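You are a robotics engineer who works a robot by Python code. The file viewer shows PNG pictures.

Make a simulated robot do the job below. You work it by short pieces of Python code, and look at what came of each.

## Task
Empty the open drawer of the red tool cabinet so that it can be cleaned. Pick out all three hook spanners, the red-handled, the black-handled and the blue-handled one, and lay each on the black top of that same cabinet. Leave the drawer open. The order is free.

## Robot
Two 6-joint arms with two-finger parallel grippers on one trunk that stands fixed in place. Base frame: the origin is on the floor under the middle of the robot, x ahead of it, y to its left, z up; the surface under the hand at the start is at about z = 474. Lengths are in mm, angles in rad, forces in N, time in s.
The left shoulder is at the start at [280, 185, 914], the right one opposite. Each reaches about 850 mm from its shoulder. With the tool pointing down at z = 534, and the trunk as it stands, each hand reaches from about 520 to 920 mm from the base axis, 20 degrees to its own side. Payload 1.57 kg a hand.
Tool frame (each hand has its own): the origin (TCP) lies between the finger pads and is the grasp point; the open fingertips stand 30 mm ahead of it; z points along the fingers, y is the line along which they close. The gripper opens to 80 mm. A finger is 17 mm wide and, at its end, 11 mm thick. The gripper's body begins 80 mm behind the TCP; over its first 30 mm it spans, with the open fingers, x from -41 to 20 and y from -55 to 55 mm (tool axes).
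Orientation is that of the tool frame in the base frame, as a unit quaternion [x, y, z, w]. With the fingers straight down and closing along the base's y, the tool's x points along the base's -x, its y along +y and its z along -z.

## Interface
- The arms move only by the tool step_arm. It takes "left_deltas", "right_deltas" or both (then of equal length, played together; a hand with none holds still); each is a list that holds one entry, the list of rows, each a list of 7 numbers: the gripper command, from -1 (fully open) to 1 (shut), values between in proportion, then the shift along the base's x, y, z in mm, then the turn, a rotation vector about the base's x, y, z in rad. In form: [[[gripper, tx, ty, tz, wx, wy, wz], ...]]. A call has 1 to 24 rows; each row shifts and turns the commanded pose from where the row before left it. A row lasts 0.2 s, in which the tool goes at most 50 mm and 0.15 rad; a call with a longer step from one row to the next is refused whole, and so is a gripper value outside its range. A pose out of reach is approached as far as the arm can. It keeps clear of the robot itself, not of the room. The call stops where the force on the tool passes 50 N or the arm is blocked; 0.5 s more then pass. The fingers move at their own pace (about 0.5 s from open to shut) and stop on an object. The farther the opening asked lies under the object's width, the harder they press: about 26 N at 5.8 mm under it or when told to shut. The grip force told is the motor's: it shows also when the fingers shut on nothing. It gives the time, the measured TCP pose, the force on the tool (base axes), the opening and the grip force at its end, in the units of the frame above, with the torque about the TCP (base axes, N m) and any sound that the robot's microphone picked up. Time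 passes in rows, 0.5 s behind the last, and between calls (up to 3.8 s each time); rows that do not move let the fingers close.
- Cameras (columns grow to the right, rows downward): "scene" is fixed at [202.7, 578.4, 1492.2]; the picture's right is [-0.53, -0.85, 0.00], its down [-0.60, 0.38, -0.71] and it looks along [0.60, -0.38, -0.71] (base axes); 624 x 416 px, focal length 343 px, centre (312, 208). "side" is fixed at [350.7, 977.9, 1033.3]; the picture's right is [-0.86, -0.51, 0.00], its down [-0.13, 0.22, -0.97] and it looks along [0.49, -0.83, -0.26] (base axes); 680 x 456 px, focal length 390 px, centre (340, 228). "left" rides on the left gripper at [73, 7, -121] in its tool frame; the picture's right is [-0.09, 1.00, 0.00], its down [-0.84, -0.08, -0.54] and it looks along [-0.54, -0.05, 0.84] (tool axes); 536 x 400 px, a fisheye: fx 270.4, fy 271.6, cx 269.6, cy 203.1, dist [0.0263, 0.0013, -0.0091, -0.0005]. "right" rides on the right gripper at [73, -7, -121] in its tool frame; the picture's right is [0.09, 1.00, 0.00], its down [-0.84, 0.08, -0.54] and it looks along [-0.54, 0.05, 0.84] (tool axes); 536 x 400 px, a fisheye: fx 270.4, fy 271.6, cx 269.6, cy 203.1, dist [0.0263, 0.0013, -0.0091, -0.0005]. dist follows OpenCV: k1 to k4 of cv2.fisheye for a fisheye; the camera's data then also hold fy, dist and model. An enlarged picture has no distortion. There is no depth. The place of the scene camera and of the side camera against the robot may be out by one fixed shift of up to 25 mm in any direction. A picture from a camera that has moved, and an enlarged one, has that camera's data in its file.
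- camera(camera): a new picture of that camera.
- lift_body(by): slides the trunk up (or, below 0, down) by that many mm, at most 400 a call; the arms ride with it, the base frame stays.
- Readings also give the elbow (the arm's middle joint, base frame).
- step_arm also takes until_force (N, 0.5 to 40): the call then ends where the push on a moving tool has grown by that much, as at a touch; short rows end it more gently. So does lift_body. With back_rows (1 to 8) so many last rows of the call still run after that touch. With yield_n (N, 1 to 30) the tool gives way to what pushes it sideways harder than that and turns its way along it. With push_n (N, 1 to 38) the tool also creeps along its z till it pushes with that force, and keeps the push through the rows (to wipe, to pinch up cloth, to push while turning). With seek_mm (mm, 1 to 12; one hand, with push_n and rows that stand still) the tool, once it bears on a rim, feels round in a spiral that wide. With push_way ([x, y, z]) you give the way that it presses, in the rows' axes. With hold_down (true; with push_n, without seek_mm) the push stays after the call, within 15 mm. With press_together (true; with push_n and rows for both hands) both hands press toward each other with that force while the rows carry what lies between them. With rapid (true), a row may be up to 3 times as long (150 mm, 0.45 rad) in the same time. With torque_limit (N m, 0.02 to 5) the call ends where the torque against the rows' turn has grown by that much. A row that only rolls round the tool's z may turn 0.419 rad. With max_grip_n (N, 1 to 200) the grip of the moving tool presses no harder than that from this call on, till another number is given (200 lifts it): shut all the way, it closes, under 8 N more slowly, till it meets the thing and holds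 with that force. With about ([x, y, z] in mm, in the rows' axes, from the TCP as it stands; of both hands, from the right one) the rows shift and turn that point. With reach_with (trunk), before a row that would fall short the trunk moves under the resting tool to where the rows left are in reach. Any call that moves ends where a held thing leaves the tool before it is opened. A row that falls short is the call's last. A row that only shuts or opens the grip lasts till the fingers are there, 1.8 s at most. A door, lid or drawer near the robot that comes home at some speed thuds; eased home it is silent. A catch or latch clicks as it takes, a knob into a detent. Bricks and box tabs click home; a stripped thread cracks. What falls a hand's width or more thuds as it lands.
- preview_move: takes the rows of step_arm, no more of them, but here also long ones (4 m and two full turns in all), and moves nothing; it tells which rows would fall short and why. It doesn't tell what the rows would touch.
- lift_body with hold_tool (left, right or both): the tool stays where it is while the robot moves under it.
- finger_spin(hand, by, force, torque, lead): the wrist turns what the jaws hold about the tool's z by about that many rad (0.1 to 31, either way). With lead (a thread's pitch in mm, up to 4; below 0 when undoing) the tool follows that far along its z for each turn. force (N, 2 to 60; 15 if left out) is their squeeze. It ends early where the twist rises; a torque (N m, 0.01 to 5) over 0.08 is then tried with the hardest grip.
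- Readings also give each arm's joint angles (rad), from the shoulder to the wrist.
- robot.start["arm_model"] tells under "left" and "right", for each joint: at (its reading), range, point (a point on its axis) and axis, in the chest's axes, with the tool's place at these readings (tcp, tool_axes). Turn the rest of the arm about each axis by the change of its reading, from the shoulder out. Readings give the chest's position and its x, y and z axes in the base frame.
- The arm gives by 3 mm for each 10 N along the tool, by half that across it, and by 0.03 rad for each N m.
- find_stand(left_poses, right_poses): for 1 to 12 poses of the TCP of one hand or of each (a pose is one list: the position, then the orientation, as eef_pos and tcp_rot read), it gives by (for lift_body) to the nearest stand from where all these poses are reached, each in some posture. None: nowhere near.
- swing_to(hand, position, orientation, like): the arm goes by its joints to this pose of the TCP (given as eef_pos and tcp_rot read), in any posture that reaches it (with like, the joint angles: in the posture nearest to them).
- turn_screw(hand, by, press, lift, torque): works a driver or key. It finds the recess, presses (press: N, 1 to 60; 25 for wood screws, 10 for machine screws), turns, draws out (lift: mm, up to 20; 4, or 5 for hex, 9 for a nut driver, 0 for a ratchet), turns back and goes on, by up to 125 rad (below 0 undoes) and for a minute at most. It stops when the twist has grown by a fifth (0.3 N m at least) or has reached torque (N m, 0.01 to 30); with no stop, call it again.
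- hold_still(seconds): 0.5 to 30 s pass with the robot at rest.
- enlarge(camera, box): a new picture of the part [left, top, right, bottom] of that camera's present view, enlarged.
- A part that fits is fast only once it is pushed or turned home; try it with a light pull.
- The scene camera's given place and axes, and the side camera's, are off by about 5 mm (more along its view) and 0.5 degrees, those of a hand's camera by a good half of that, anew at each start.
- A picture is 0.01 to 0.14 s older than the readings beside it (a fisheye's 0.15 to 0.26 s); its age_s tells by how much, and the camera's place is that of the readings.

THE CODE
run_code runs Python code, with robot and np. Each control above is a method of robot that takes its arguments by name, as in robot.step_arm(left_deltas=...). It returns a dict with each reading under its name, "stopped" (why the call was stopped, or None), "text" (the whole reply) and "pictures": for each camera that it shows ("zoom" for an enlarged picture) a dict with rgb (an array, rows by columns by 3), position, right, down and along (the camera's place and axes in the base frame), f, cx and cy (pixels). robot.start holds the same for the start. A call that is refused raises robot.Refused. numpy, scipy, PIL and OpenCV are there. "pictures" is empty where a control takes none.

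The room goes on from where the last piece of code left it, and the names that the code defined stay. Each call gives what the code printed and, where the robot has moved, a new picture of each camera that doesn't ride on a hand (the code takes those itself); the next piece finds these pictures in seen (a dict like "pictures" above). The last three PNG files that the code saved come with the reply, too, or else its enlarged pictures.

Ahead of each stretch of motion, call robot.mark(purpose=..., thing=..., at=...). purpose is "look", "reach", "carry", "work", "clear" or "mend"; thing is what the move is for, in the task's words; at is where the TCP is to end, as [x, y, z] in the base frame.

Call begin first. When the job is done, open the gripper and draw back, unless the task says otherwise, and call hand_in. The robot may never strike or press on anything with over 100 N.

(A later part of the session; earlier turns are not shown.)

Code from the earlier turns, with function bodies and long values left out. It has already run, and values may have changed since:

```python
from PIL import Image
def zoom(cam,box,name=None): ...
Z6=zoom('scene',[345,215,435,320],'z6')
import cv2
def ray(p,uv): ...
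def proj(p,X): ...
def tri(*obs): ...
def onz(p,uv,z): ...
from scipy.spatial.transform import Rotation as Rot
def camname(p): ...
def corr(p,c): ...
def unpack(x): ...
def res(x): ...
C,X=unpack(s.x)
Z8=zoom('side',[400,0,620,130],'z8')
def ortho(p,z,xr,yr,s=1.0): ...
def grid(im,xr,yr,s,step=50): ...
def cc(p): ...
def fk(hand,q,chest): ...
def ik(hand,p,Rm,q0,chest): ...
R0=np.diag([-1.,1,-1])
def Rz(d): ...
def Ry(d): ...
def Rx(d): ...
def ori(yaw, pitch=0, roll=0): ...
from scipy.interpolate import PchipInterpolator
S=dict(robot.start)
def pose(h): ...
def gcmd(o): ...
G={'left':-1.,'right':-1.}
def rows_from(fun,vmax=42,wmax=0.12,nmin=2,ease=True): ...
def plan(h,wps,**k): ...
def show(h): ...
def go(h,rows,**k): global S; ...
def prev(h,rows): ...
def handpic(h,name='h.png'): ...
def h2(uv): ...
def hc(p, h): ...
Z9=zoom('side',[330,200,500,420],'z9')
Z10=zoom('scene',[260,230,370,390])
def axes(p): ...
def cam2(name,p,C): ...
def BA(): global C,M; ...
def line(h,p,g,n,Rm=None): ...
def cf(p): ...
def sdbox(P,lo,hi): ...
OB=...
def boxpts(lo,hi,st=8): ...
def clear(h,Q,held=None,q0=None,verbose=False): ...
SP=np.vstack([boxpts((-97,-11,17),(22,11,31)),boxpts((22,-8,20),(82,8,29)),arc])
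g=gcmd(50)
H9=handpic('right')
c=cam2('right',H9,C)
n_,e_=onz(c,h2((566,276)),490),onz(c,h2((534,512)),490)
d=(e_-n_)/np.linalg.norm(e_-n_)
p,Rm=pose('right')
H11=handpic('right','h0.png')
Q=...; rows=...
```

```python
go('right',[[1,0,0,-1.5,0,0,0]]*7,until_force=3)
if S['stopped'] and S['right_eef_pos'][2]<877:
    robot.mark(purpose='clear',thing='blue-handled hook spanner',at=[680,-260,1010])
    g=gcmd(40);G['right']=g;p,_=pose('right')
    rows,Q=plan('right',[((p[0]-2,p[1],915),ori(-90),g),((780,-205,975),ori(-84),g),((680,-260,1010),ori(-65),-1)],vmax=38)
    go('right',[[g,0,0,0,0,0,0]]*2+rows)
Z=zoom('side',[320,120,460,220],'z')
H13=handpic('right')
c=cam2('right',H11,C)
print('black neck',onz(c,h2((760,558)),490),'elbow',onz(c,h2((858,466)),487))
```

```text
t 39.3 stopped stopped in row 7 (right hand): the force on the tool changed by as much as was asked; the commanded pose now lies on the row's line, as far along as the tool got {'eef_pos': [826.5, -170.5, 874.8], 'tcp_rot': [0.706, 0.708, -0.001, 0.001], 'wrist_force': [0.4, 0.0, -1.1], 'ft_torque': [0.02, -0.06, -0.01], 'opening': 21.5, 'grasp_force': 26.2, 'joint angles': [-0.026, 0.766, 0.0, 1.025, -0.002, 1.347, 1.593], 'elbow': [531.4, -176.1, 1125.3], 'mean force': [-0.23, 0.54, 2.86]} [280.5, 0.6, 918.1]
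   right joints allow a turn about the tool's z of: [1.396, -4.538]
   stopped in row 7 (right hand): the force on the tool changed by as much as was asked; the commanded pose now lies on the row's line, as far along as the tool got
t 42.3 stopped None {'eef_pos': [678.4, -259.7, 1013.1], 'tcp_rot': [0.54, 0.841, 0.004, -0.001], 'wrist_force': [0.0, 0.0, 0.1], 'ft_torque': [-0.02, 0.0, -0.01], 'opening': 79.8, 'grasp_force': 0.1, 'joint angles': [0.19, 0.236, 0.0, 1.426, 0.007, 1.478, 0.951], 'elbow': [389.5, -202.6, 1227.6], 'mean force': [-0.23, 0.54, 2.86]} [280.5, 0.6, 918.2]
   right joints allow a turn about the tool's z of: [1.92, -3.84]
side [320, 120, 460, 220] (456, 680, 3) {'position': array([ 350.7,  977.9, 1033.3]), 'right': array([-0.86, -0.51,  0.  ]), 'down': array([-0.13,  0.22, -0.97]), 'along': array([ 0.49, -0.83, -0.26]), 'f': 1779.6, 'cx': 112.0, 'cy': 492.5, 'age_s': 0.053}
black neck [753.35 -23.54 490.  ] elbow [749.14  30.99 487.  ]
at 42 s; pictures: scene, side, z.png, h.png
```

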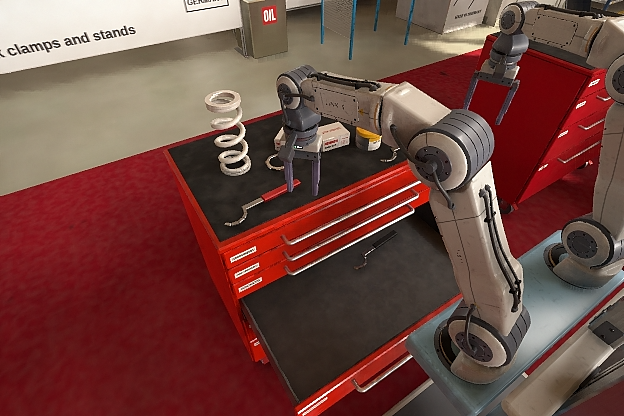

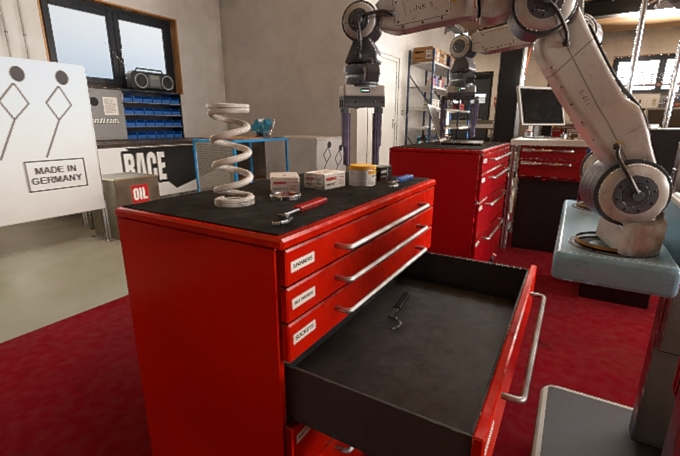

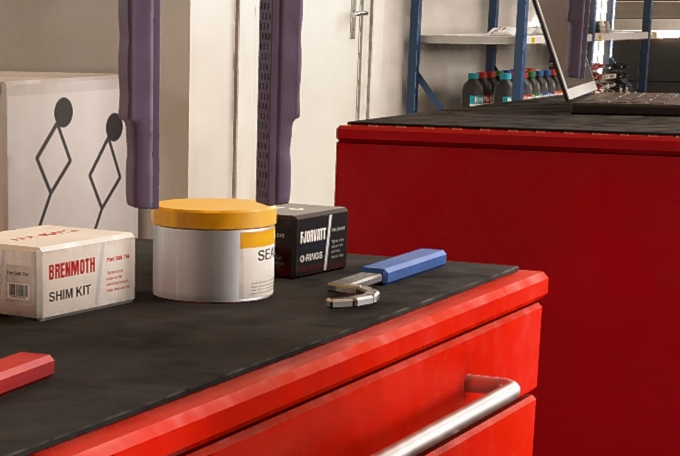

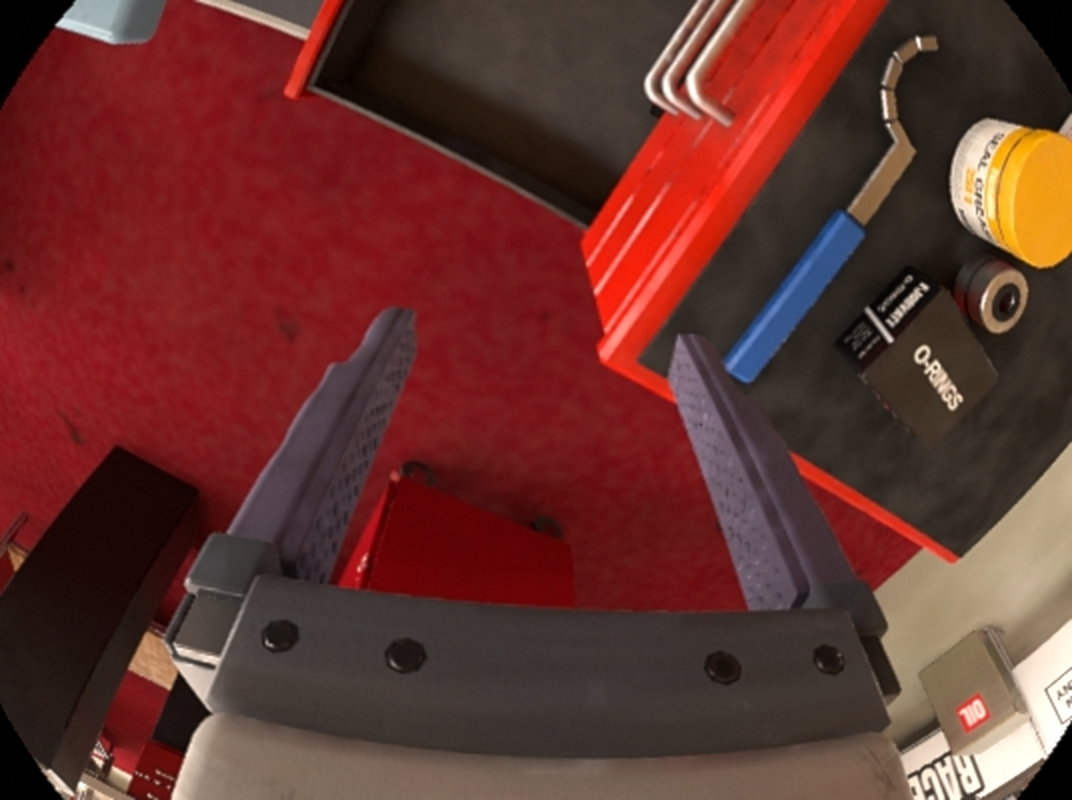

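```python
ch=np.array(S['chest position']);q0=np.array(S['left_joint angles'])
p0,Ra=pose('left');f0=fk('left',q0,ch);print('fk err',f0[0]-p0,Rot.from_matrix(f0[1]@Ra.T).as_rotvec()*1000)
def tcp_from_corner(xy,zc,Rm):  # lowest fingertip corner (mid between the fingers) at xy, height zc
    return np.array([xy[0],xy[1],zc])-Rm@np.array([8.5,0,30])
Rg=ori(-40,42);dirv=Rz(-40)[:,0];cl=Rz(-40)[:,1]
far=np.array([782.,-17,0])          # far finger's inner lowest corner
cen=far-40*cl;print('centre',cen,'far back edge',far-11*dirv,'near front',cen-40*cl+13*dirv)
pg=tcp_from_corner(cen,476.5,Rg);ph=pg+[-3,2,24]
qg,e=ik('left',pg,Rg,[-.33,1.3,0,1.8,-.36,-.8,0],ch);qh,_=ik('left',ph,Rg,qg,ch);print(pg,qg,e,fk('left',qg,ch)[2][5])
clear('left',[(ph,Rg,-1),(pg,Rg,-1)],q0=qg)
def qw(w,pitch,roll):
    az=np.degrees(np.arctan2(w[1]-185.6,w[0]-280.4));Rm=ori(az,pitch)
    q,e=ik('left',np.array(w,float)+225*ori(az)[:,2],ori(az),[np.radians(az),.8,0,1.9,0,.4,0],ch)
    return np.array([q[0],q[1],0,q[3],0,np.pi-q[1]-q[3]-np.radians(pitch),roll])
pp=ph+[-48,30,14];qp,_=ik('left',pp,ori(-36,40),qg,ch)
QW=[q0,qw((625,225,1110),5,-.6),qw((585,140,930),16,-.2),qw((582,105,810),27,-.05),qp]
for q in QW: print(q,fk('left',q,ch)[0])
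def jplan(h,QW,gs,**k):
    P=[fk(h,q,ch)[0] for q in QW];t=np.r_[0,np.cumsum([np.linalg.norm(b-a)**.8 for a,b in zip(P[:-1],P[1:])])];t/=t[-1]
    I=PchipInterpolator(t,np.c_[np.array(QW),gs])
    def fun(u):
        v=I(u);a,b,_=fk(h,v[:7],ch);return a,Rot.from_matrix(b).as_matrix(),v[7],v[:7]
    rows,Q=rows_from(fun,**k);return rows,[x[:3] for x in Q],np.array([x[3] for x in Q])
rows,Q,QQ=jplan('left',QW,[G['left']]*3+[-.6,-1])
print(QQ[:,4:].T);clear('left',Q);prev('left',rows)
```

```text
fk err [ 0.5   0.08 -3.87] [1.86 1.6  2.12]
centre [756.29 -47.64   0.  ] far back edge [773.57  -9.93   0.  ] near front [740.54 -86.64   0.  ]
[745.75 -38.8  504.48] [-0.35  1.32  0.    1.79 -0.36 -0.7   0.02] 5.1080318756788296e-12 [630.38  57.9  671.71]
{'fing': (18, 'cab', 0), 'body': (-7, 'cab', 0), 'cam': (73, 'h3', 0), 'neck': (-9, 'h3', 0), 'wrist': (16, 'h3', 1), 'fore': (23, 'h3', 1), 'elbow': (114, 'cab', 1)}
[ 0.24  0.4   0.    1.31  0.01  1.43 -1.03] [721.9  294.38 970.93]
[ 0.11  0.14  0.    1.99  0.    0.92 -0.6 ] [644.52 227.22 885.86]
[-0.15  0.46  0.    2.34  0.    0.06 -0.2 ] [646.34 130.82 713.71]
[-0.26  0.86  0.    2.26  0.   -0.46 -0.05] [680.68  78.63 609.51]
[-0.35  1.17  0.    2.09 -0.25 -0.82 -0.05] [694.75  -6.8  542.48]
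[[ 0.01  0.    0.    0.    0.    0.    0.    0.    0.    0.    0.    0.
  -0.   -0.06 -0.14 -0.21 -0.25]
 [ 1.43  1.37  1.26  1.12  0.94  0.76  0.59  0.42  0.24  0.03 -0.16 -0.33
  -0.5  -0.63 -0.73 -0.79 -0.82]
 [-1.03 -0.97 -0.87 -0.74 -0.61 -0.5  -0.42 -0.34 -0.27 -0.19 -0.12 -0.07
  -0.05 -0.05 -0.05 -0.05 -0.05]]
{'fing': (11, 'h3', 11), 'body': (-1, 'h3', 14), 'cam': (89, 'front', 14), 'neck': (33, 'h3', 15), 'wrist': (64, 'h1', 12), 'fore': (64, 'h1', 16), 'elbow': (151, 'cab', 16)}
16 every row is in reach
at 42 s; pictures: scene, side
```

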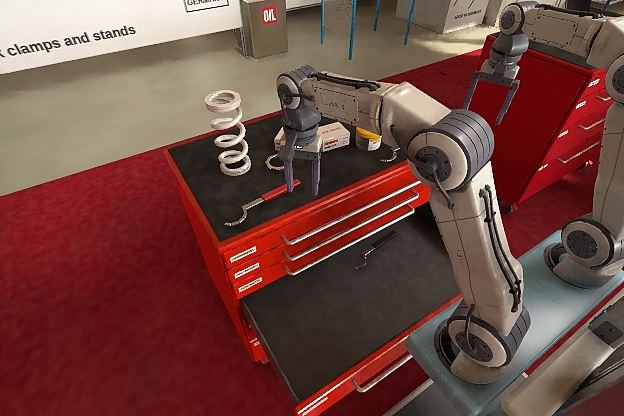

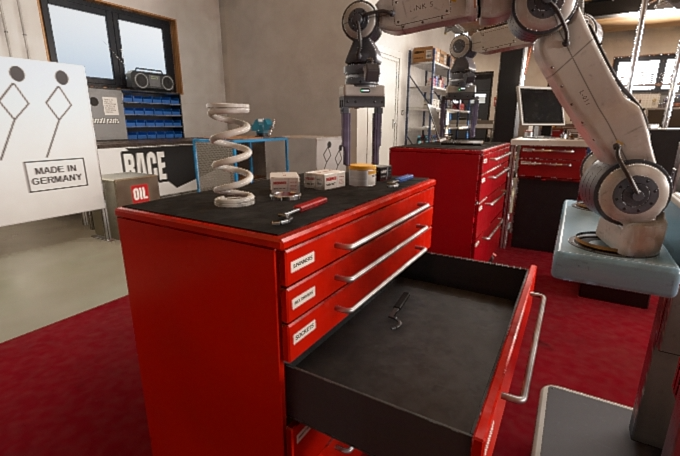

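```python
print('front bottom',tri((cf(Z9),h2((158,675))),(cf(Z10),h2((226,359)))))
for yaw,pit in ((-40,48),(-40,52),(-44,54),(-40,55)):
    Rg=ori(yaw,pit);cl=Rz(yaw)[:,1];far=np.array([782.,-10,0]);pg=tcp_from_corner(far-40*cl,476.5,Rg);ph=pg+[-3,2,19]
    print(yaw,pit,pg,'cam z',[(pg+Rg@np.array(v))[2].round() for v in ((88,0,-111),(104,0,-137))]);clear('left',[(ph,Rg,-1),(pg,Rg,-1)],q0=qg)
yaw,pit=-40,52
Rg=ori(yaw,pit);cl=Rz(yaw)[:,1];dirv=Rz(yaw)[:,0];pg=tcp_from_corner(far-40*cl,476.5,Rg);ph=pg+[-3,2,19]
pp=ph+[-50,32,14];qp,_=ik('left',pp,ori(-37,48),qg,ch)
QW=[q0,qw((625,225,1110),4,-.6),qw((578,135,930),13,-.2),qw((565,95,790),26,-.05),qp]
for q in QW: print(q,fk('left',q,ch)[0])
rows,Q,QQ=jplan('left',QW,[G['left']]*3+[-.6,-1])
print(QQ[:,4:].T);clear('left',Q);prev('left',rows)
```

```text
front bottom (array([755.17, 499.76, 603.12]), array([1.44, 1.44]))
-40 48 [743.57 -29.97 502.89] cam z [np.float64(512.0), np.float64(517.0)]
{'fing': (32, 'cab', 0), 'body': (3, 'cab', 0), 'cam': (92, 'h3', 0), 'neck': (8, 'h3', 0), 'wrist': (30, 'h3', 1), 'fore': (31, 'h1', 1), 'elbow': (100, 'cab', 1)}
-40 52 [742.19 -28.81 501.67] cam z [np.float64(501.0), np.float64(504.0)]
{'fing': (38, 'cab', 0), 'body': (8, 'cab', 0), 'cam': (104, 'h3', 0), 'neck': (18, 'h3', 0), 'wrist': (39, 'h3', 1), 'fore': (33, 'h1', 1), 'elbow': (92, 'h1', 1)}
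-44 54 [740.35 -25.38 501.01] cam z [np.float64(495.0), np.float64(497.0)]
{'fing': (40, 'cab', 0), 'body': (9, 'cab', 0), 'cam': (104, 'h3', 0), 'neck': (20, 'h3', 0), 'wrist': (36, 'h3', 1), 'fore': (28, 'h1', 1), 'elbow': (84, 'h1', 1)}
-40 55 [741.2  -27.98 500.67] cam z [np.float64(492.0), np.float64(494.0)]
{'fing': (43, 'cab', 0), 'body': (13, 'cab', 0), 'cam': (113, 'h3', 0), 'neck': (25, 'h3', 0), 'wrist': (46, 'h3', 1), 'fore': (34, 'h1', 1), 'elbow': (83, 'h1', 1)}
[ 0.24  0.4   0.    1.31  0.01  1.43 -1.03] [721.9  294.38 970.93]
[ 0.11  0.14  0.    1.99  0.    0.94 -0.6 ] [640.63 226.78 885.55]
[-0.17  0.45  0.    2.37  0.    0.1  -0.2 ] [627.91 126.52 710.76]
[-0.31  0.93  0.    2.29  0.   -0.53 -0.05] [658.98  65.08 587.76]
[-0.28  1.27  0.    2.12 -0.31 -1.08 -0.1 ] [689.19   5.19 534.67]
[[ 0.01  0.    0.    0.    0.    0.    0.    0.    0.    0.    0.    0.
   0.   -0.   -0.06 -0.13 -0.21 -0.27 -0.31]
 [ 1.43  1.38  1.28  1.15  0.99  0.82  0.67  0.53  0.36  0.18 -0.02 -0.18
  -0.34 -0.54 -0.71 -0.83 -0.94 -1.03 -1.08]
 [-1.03 -0.98 -0.87 -0.75 -0.63 -0.53 -0.44 -0.37 -0.3  -0.23 -0.16 -0.11
  -0.07 -0.05 -0.06 -0.07 -0.08 -0.09 -0.1 ]]
{'fing': (31, 'h3', 11), 'body': (15, 'h3', 15), 'cam': (71, 'front', 15), 'neck': (48, 'h3', 16), 'wrist': (78, 'h1', 12), 'fore': (65, 'h1', 18), 'elbow': (119, 'cab', 18)}
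18 every row is in reach
at 42 s; pictures: scene, side
```

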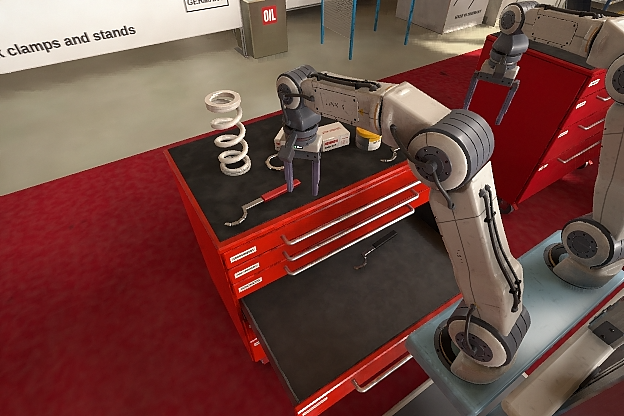

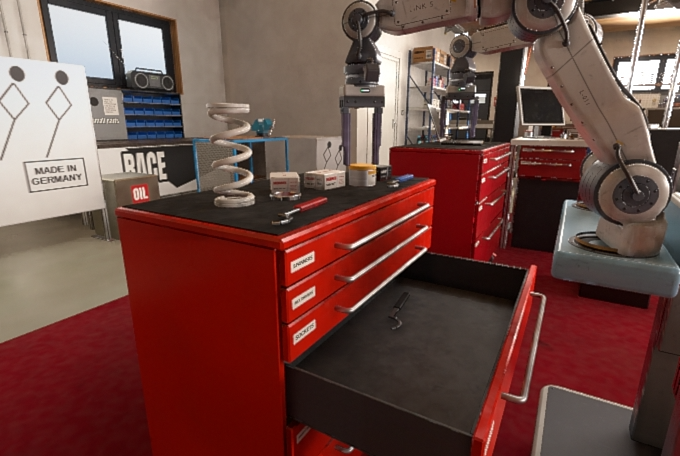

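```python
pr,Rr=np.array(robot.start['right_eef_pos']),R0
print('cam corners in z8',[proj(cf(Z8),pr+Rr@np.array(v)).round() for v in ((73,-7,-121),(88,0,-111),(104,0,-137),(0,45,30))])
OB['cab']=((753,-308,603),(1222,514,844));OB['lip']=((747,-308,820),(1222,514,844))
yaw,pit=-40,51
Rg=ori(yaw,pit);pg=tcp_from_corner(far-40*cl,476.5,Rg);ph=pg+[-3,2,18]
pp=ph+[-52,32,6];qp,_=ik('left',pp,ori(-38,49),qg,ch)
QW=[q0,qw((625,225,1110),4,-.6),qw((578,135,930),13,-.2),qw((560,95,785),26,-.05),qp]
best=None
for v in np.arange(32,43,1.):
    rows,Q,QQ=jplan('left',QW,[G['left']]*3+[-.6,-1],vmax=v)
    a=np.r_[QQ[:,5],(QQ[1:,5]+QQ[:-1,5])/2];m=np.abs(a).min()
    if best is None or m>best[0]: best=(m,v,rows,Q,QQ)
m,v,rows,Q,QQ=best;print(m,v)
clear('left',Q);t=robot.preview_move(left_deltas=[rows])['text'];print(len(rows),t)
if t.strip()=='every row is in reach':
    robot.mark(purpose='reach',thing='black-handled hook spanner',at=[float(round(a)) for a in pg])
    go('left',rows)
H14=handpic('left')
Z=zoom('side',[340,200,520,390],'z')
```

```text
cam corners in z8 [array([349.,  80.]), array([367.,  90.]), array([394.,  50.]), array([221., 282.])]
0.048133447440859956 42.0
{'fing': (33, 'h3', 11), 'body': (21, 'h3', 15), 'cam': (65, 'front', 14), 'neck': (52, 'h3', 16), 'wrist': (74, 'front', 18), 'fore': (62, 'h1', 18), 'elbow': (108, 'lip', 18)}
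18 every row is in reach
t 46.5 stopped None {'eef_pos': [684.8, 4.0, 529.1], 'tcp_rot': [0.297, 0.861, -0.134, 0.391], 'wrist_force': [-0.8, 0.4, 0.8], 'ft_torque': [0.0, 0.01, -0.01], 'opening': 80.1, 'grasp_force': 0.0, 'joint angles': [-0.276, 1.314, 0.0, 2.101, -0.321, -1.112, -0.117], 'elbow': [595.6, 96.5, 962.8], 'mean force': [-0.07, -0.31, 0.02]} [280.5, 0.6, 918.2]
   left joints allow a turn about the tool's z of: [2.793, -2.967]
side [340, 200, 520, 390] (456, 680, 3) {'position': array([ 350.7,  977.9, 1033.3]), 'right': array([-0.86, -0.51,  0.  ]), 'down': array([-0.13,  0.22, -0.97]), 'along': array([ 0.49, -0.83, -0.26]), 'f': 936.6, 'cx': 124.0, 'cy': 67.2, 'age_s': 0.045}
at 46 s; pictures: scene, side, h.png, z.png
```

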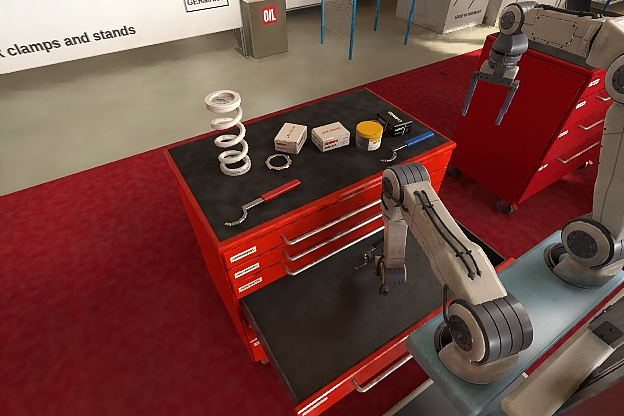

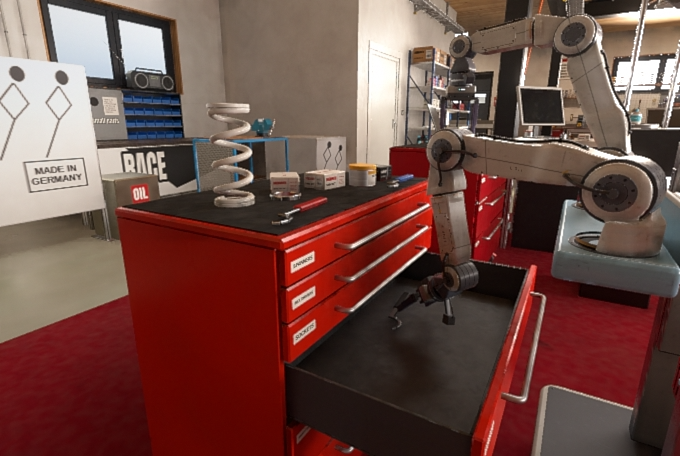

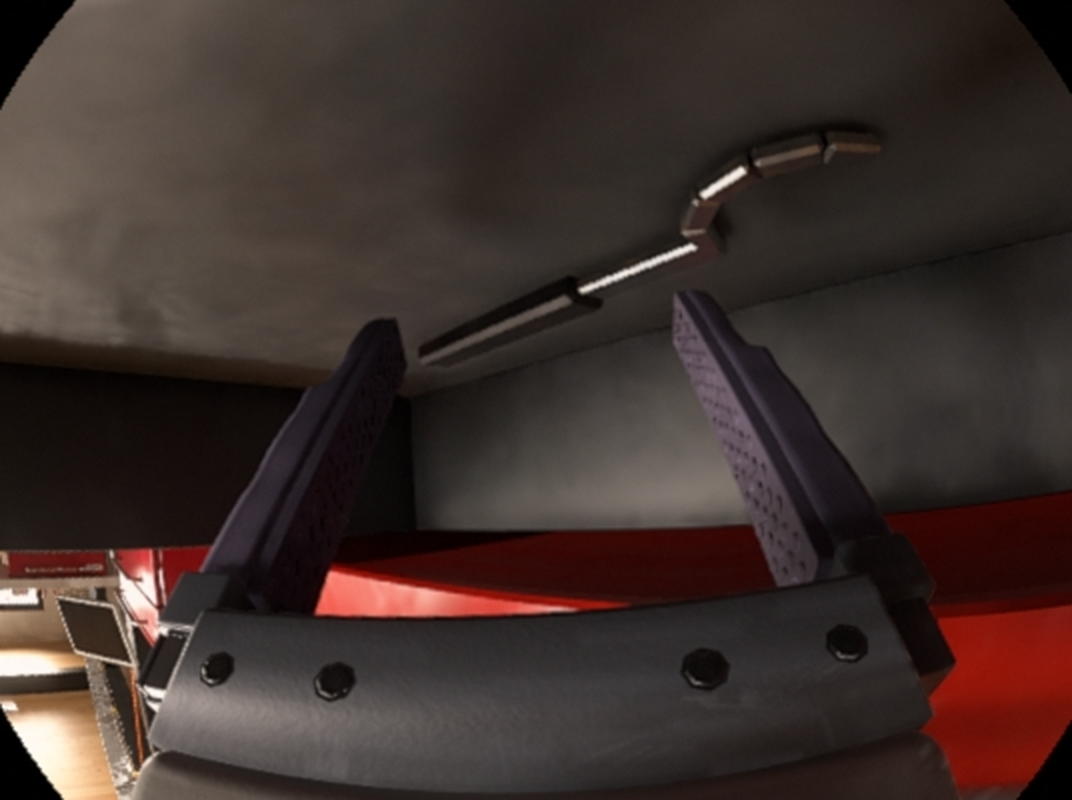

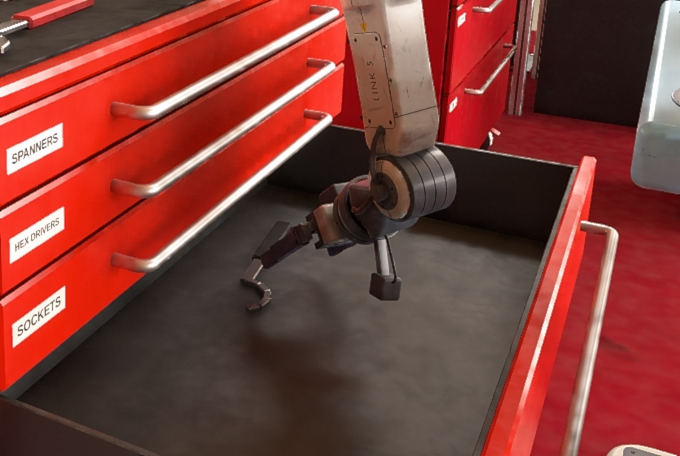

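```python
def overlay(Zp,cam,boxes,p,Rm,name,gain=1.6,sc=2):
    im=np.array(Image.fromarray(np.clip(Zp['rgb']*gain,0,255).astype('uint8')).resize((Zp['rgb'].shape[1]*sc,Zp['rgb'].shape[0]*sc),Image.LANCZOS))
    import itertools
    for lo,hi in boxes:
        V=list(itertools.product(*zip(lo,hi)))
        for a,b in itertools.combinations(V,2):
            if sum(x!=y for x,y in zip(a,b))==1:
                A,B=[tuple(int(round(t)) for t in (proj(cam,p+Rm@np.array(v))+.5)*sc) for v in (a,b)]
                cv2.line(im,A,B,(0,255,0),1)
    Image.fromarray(im).save(name)
BX=[((-41,-55,-125),(22,55,-80)),((-8.5,40,-80),(8.5,51,30)),((-8.5,-51,-80),(8.5,-40,30)),((88,-8,-137),(104,22,-111))]
p,Rm=pose('left');Z=zoom('side',[375,255,485,340]);overlay(Z,cf(Z),BX,p,Rm,'z.png')
c=cam2('left',H14,C)
print(tri((c,h2((588,299))),(cam2('right',H11,C),h2((760,558))),(cf(Z6),(249,122))))
print(tri((c,h2((722,250))),(cam2('right',H11,C),h2((871,468))),(cf(Z6),(198,152))))
```

```text
side [375, 255, 485, 340] (456, 680, 3) {'position': array([ 350.7,  977.9, 1033.3]), 'right': array([-0.86, -0.51,  0.  ]), 'down': array([-0.13,  0.22, -0.97]), 'along': array([ 0.49, -0.83, -0.26]), 'f': 2093.7, 'cx': -142.8, 'cy': -144.8, 'age_s': 0.045}
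(array([763.8 , -30.06, 481.82]), array([1.65, 2.3 , 1.44]))
(array([762.21,  31.73, 480.69]), array([1.87, 2.19, 1.37]))
at 46 s; pictures: z.png
```

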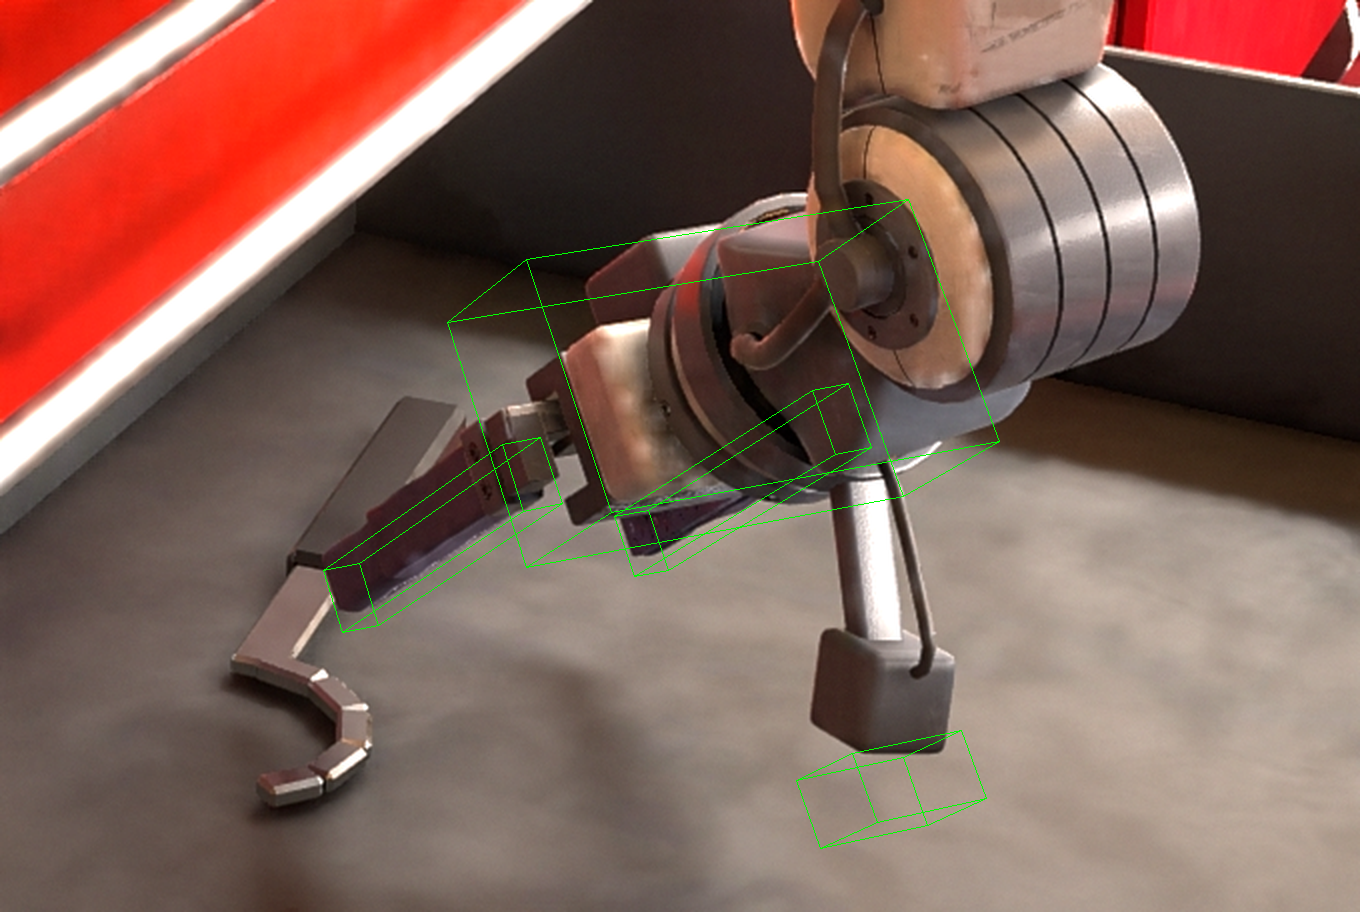

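```python
far=np.array([785.,-11,0]);Rg=ori(-40,50);pg=tcp_from_corner(far-40*cl,475.5,Rg);ph=pg+[-4,3,18]
rows,Q=plan('left',[(pg+[-25,16,20],Rg,-1),(ph,Rg,-1),(pg+[0,0,8],Rg,-1)],vmax=16)
go('left',rows)
if not S['stopped'] and np.linalg.norm(S['left_wrist_force'])<4:
    p,_=pose('left');go('left',line('left',(p[0],p[1],pg[2]),-1,3),until_force=3)
print(pg)
H15=handpic('left')
p,Rm=pose('left');Z=zoom('side',[365,265,475,350]);overlay(Z,cf(Z),[],p,Rm,'z.png')
Z=zoom('scene',[335,215,425,305]);overlay(Z,cf(Z),[],p,Rm,'z2.png')
```

```text
t 48.5 stopped None {'eef_pos': [746.7, -30.4, 509.4], 'tcp_rot': [0.307, 0.853, -0.146, 0.396], 'wrist_force': [-0.1, -0.3, 0.0], 'ft_torque': [0.0, 0.02, 0.0], 'opening': 80.1, 'grasp_force': 0.1, 'joint angles': [-0.302, 1.375, 0.0, 1.812, -0.382, -0.916, -0.016], 'elbow': [593.0, 87.2, 943.4], 'mean force': [-0.07, -0.31, 0.02]} [280.5, 0.6, 918.2]
   left joints allow a turn about the tool's z of: [2.967, -2.967]
t 49.7 stopped None {'eef_pos': [748.5, -29.4, 501.5], 'tcp_rot': [0.307, 0.853, -0.146, 0.396], 'wrist_force': [0.4, -0.3, -0.4], 'ft_torque': [-0.01, -0.02, 0.01], 'opening': 80.1, 'grasp_force': 0.2, 'joint angles': [-0.298, 1.4, 0.0, 1.789, -0.384, -0.916, -0.017], 'elbow': [594.4, 90.8, 934.5], 'mean force': [-0.07, -0.31, 0.02]} [280.5, 0.6, 918.2]
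   left joints allow a turn about the tool's z of: [2.967, -2.967]
[745.87 -30.38 501.3 ]
side [365, 265, 475, 350] (456, 680, 3) {'position': array([ 350.7,  977.9, 1033.3]), 'right': array([-0.86, -0.51,  0.  ]), 'down': array([-0.13,  0.22, -0.97]), 'along': array([ 0.49, -0.83, -0.26]), 'f': 2093.7, 'cx': -89.2, 'cy': -198.5, 'age_s': 0.041}
scene [335, 215, 425, 305] (416, 624, 3) {'position': array([ 202.7,  578.4, 1492.2]), 'right': array([-0.53, -0.85,  0.  ]), 'down': array([-0.6 ,  0.38, -0.71]), 'along': array([ 0.6 , -0.38, -0.71]), 'f': 1584.1, 'cx': -2.3, 'cy': -32.4, 'age_s': 0.041}
at 50 s; pictures: scene, side, h.png, z.png, z2.png
```

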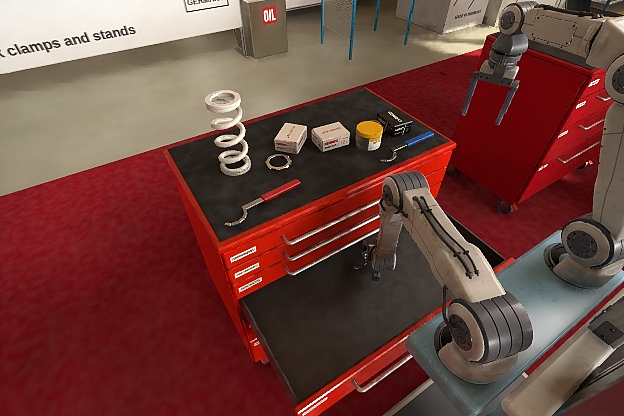

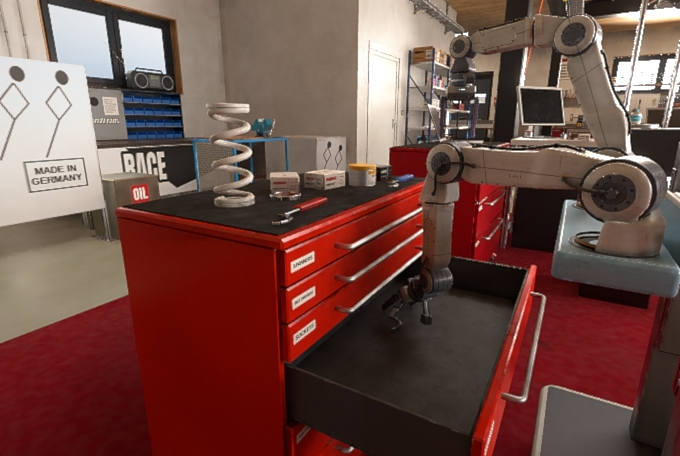

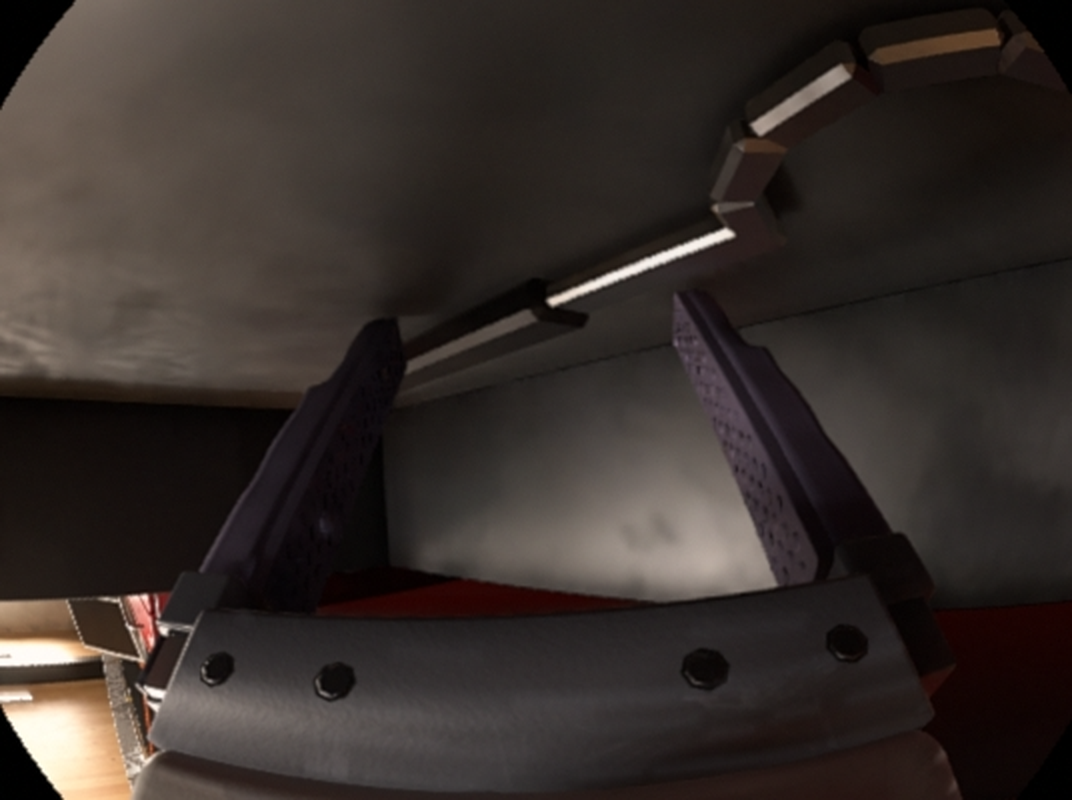

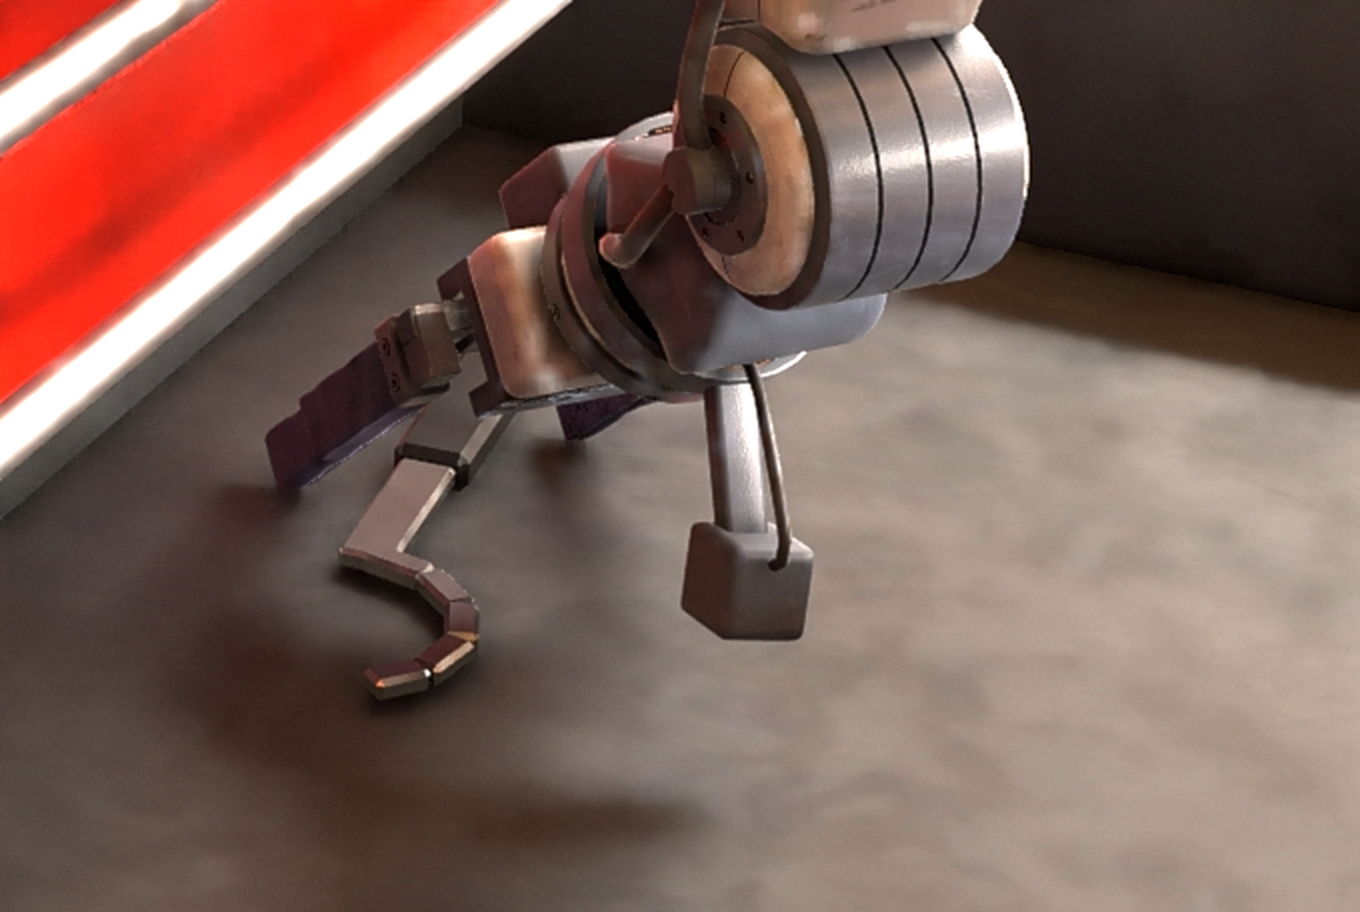

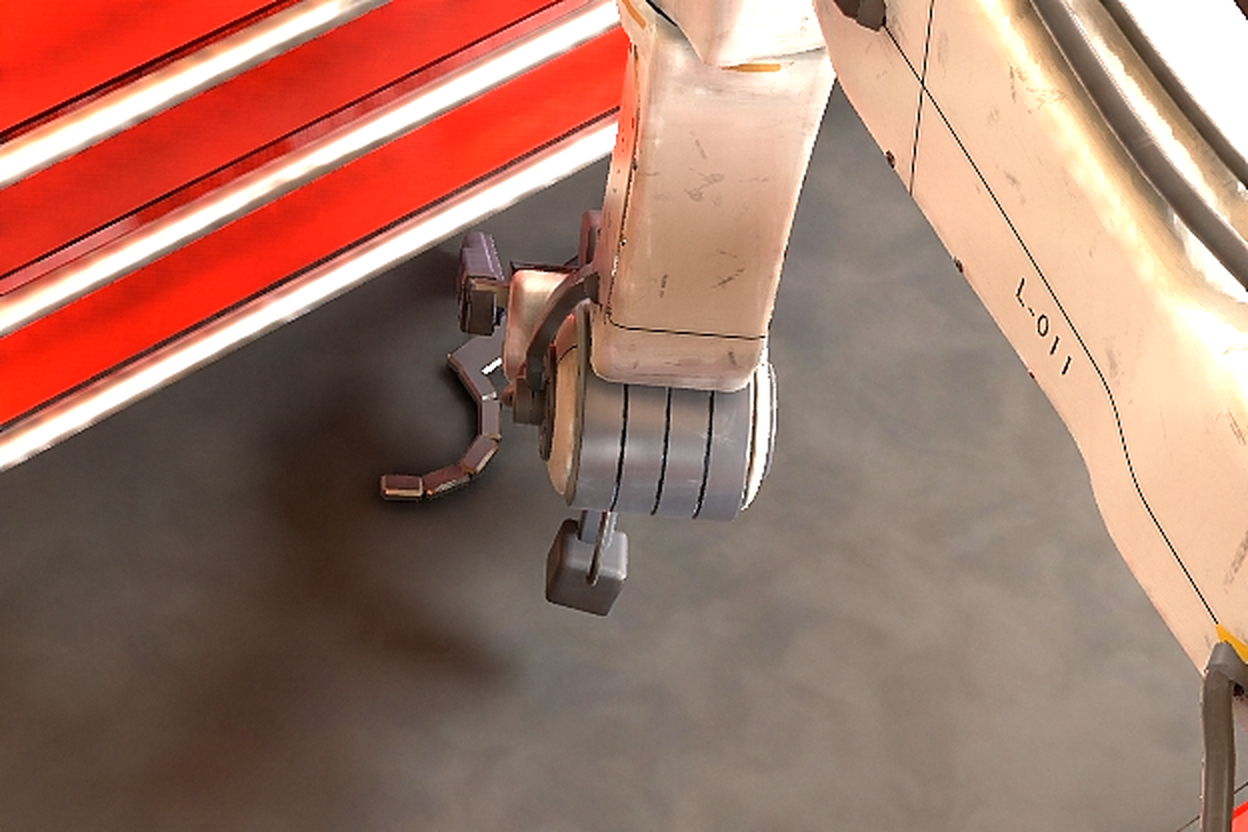

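```python
p,Rm=pose('left');f0=p+Rm@np.array([8.5,40,30]);piv=np.array([768.,-135]);r0=np.linalg.norm(f0[:2]-piv);a0=np.arctan2(f0[1]-piv[1],f0[0]-piv[0]);print(f0,r0,np.degrees(a0))
sm=lambda t:(lambda s:s*s*(3-2*s))(np.clip(t,0,1))
def rake(u):
    a=a0+(np.radians(134.5)-a0)*u;r=r0+(128-r0)*u
    o=80-28*sm((u-.55)/.45);Rr=ori(-40-2*u,50-20*sm((u-.1)/.9))
    f=np.r_[piv+r*np.array([np.cos(a),np.sin(a)]),f0[2]+0.8*sm(u*4)]
    return f-Rr@np.array([8.5,o/2,30]),Rr,gcmd(o)
rows,Q=rows_from(rake,vmax=9)
clear('left',Q);prev('left',rows)
robot.mark(purpose='work',thing='black-handled hook spanner',at=[float(round(a)) for a in Q[-1][0]])
go('left',rows)
H16=handpic('left')
p,Rm=pose('left');Zs=zoom('side',[375,265,485,350]);overlay(Zs,cf(Zs),[],p,Rm,'z.png')
Zt=zoom('scene',[345,215,435,305]);overlay(Zt,cf(Zt),[],p,Rm,'z2.png')
```

```text
[787.42  -9.94 475.45] 126.55603606726045 81.1724116057956
{'fing': (44, 'back', 0), 'body': (10, 'cab', 0), 'cam': (74, 'front', 13), 'neck': (20, 'h3', 0), 'wrist': (29, 'h3', 0), 'fore': (30, 'h1', 0), 'elbow': (94, 'lip', 0)}
13 every row is in reach
t 52.6 stopped None {'eef_pos': [655.4, -59.1, 506.0], 'tcp_rot': [0.347, 0.901, -0.093, 0.242], 'wrist_force': [0.3, 0.7, 0.2], 'ft_torque': [-0.01, 0.01, -0.02], 'opening': 52.3, 'grasp_force': 0.3, 'joint angles': [-0.524, 1.232, 0.0, 1.983, -0.185, -0.597, -0.031], 'elbow': [560.7, 27.8, 988.5], 'mean force': [-0.07, -0.31, 0.02]} [280.5, 0.6, 918.2]
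   left joints allow a turn about the tool's z of: [2.967, -2.967]
side [375, 265, 485, 350] (456, 680, 3) {'position': array([ 350.7,  977.9, 1033.3]), 'right': array([-0.86, -0.51,  0.  ]), 'down': array([-0.13,  0.22, -0.97]), 'along': array([ 0.49, -0.83, -0.26]), 'f': 2093.7, 'cx': -142.8, 'cy': -198.5, 'age_s': 0.037}
scene [345, 215, 435, 305] (416, 624, 3) {'position': array([ 202.7,  578.4, 1492.2]), 'right': array([-0.53, -0.85,  0.  ]), 'down': array([-0.6 ,  0.38, -0.71]), 'along': array([ 0.6 , -0.38, -0.71]), 'f': 1584.1, 'cx': -48.5, 'cy': -32.4, 'age_s': 0.038}
at 53 s; pictures: scene, side, h.png, z.png, z2.png
```

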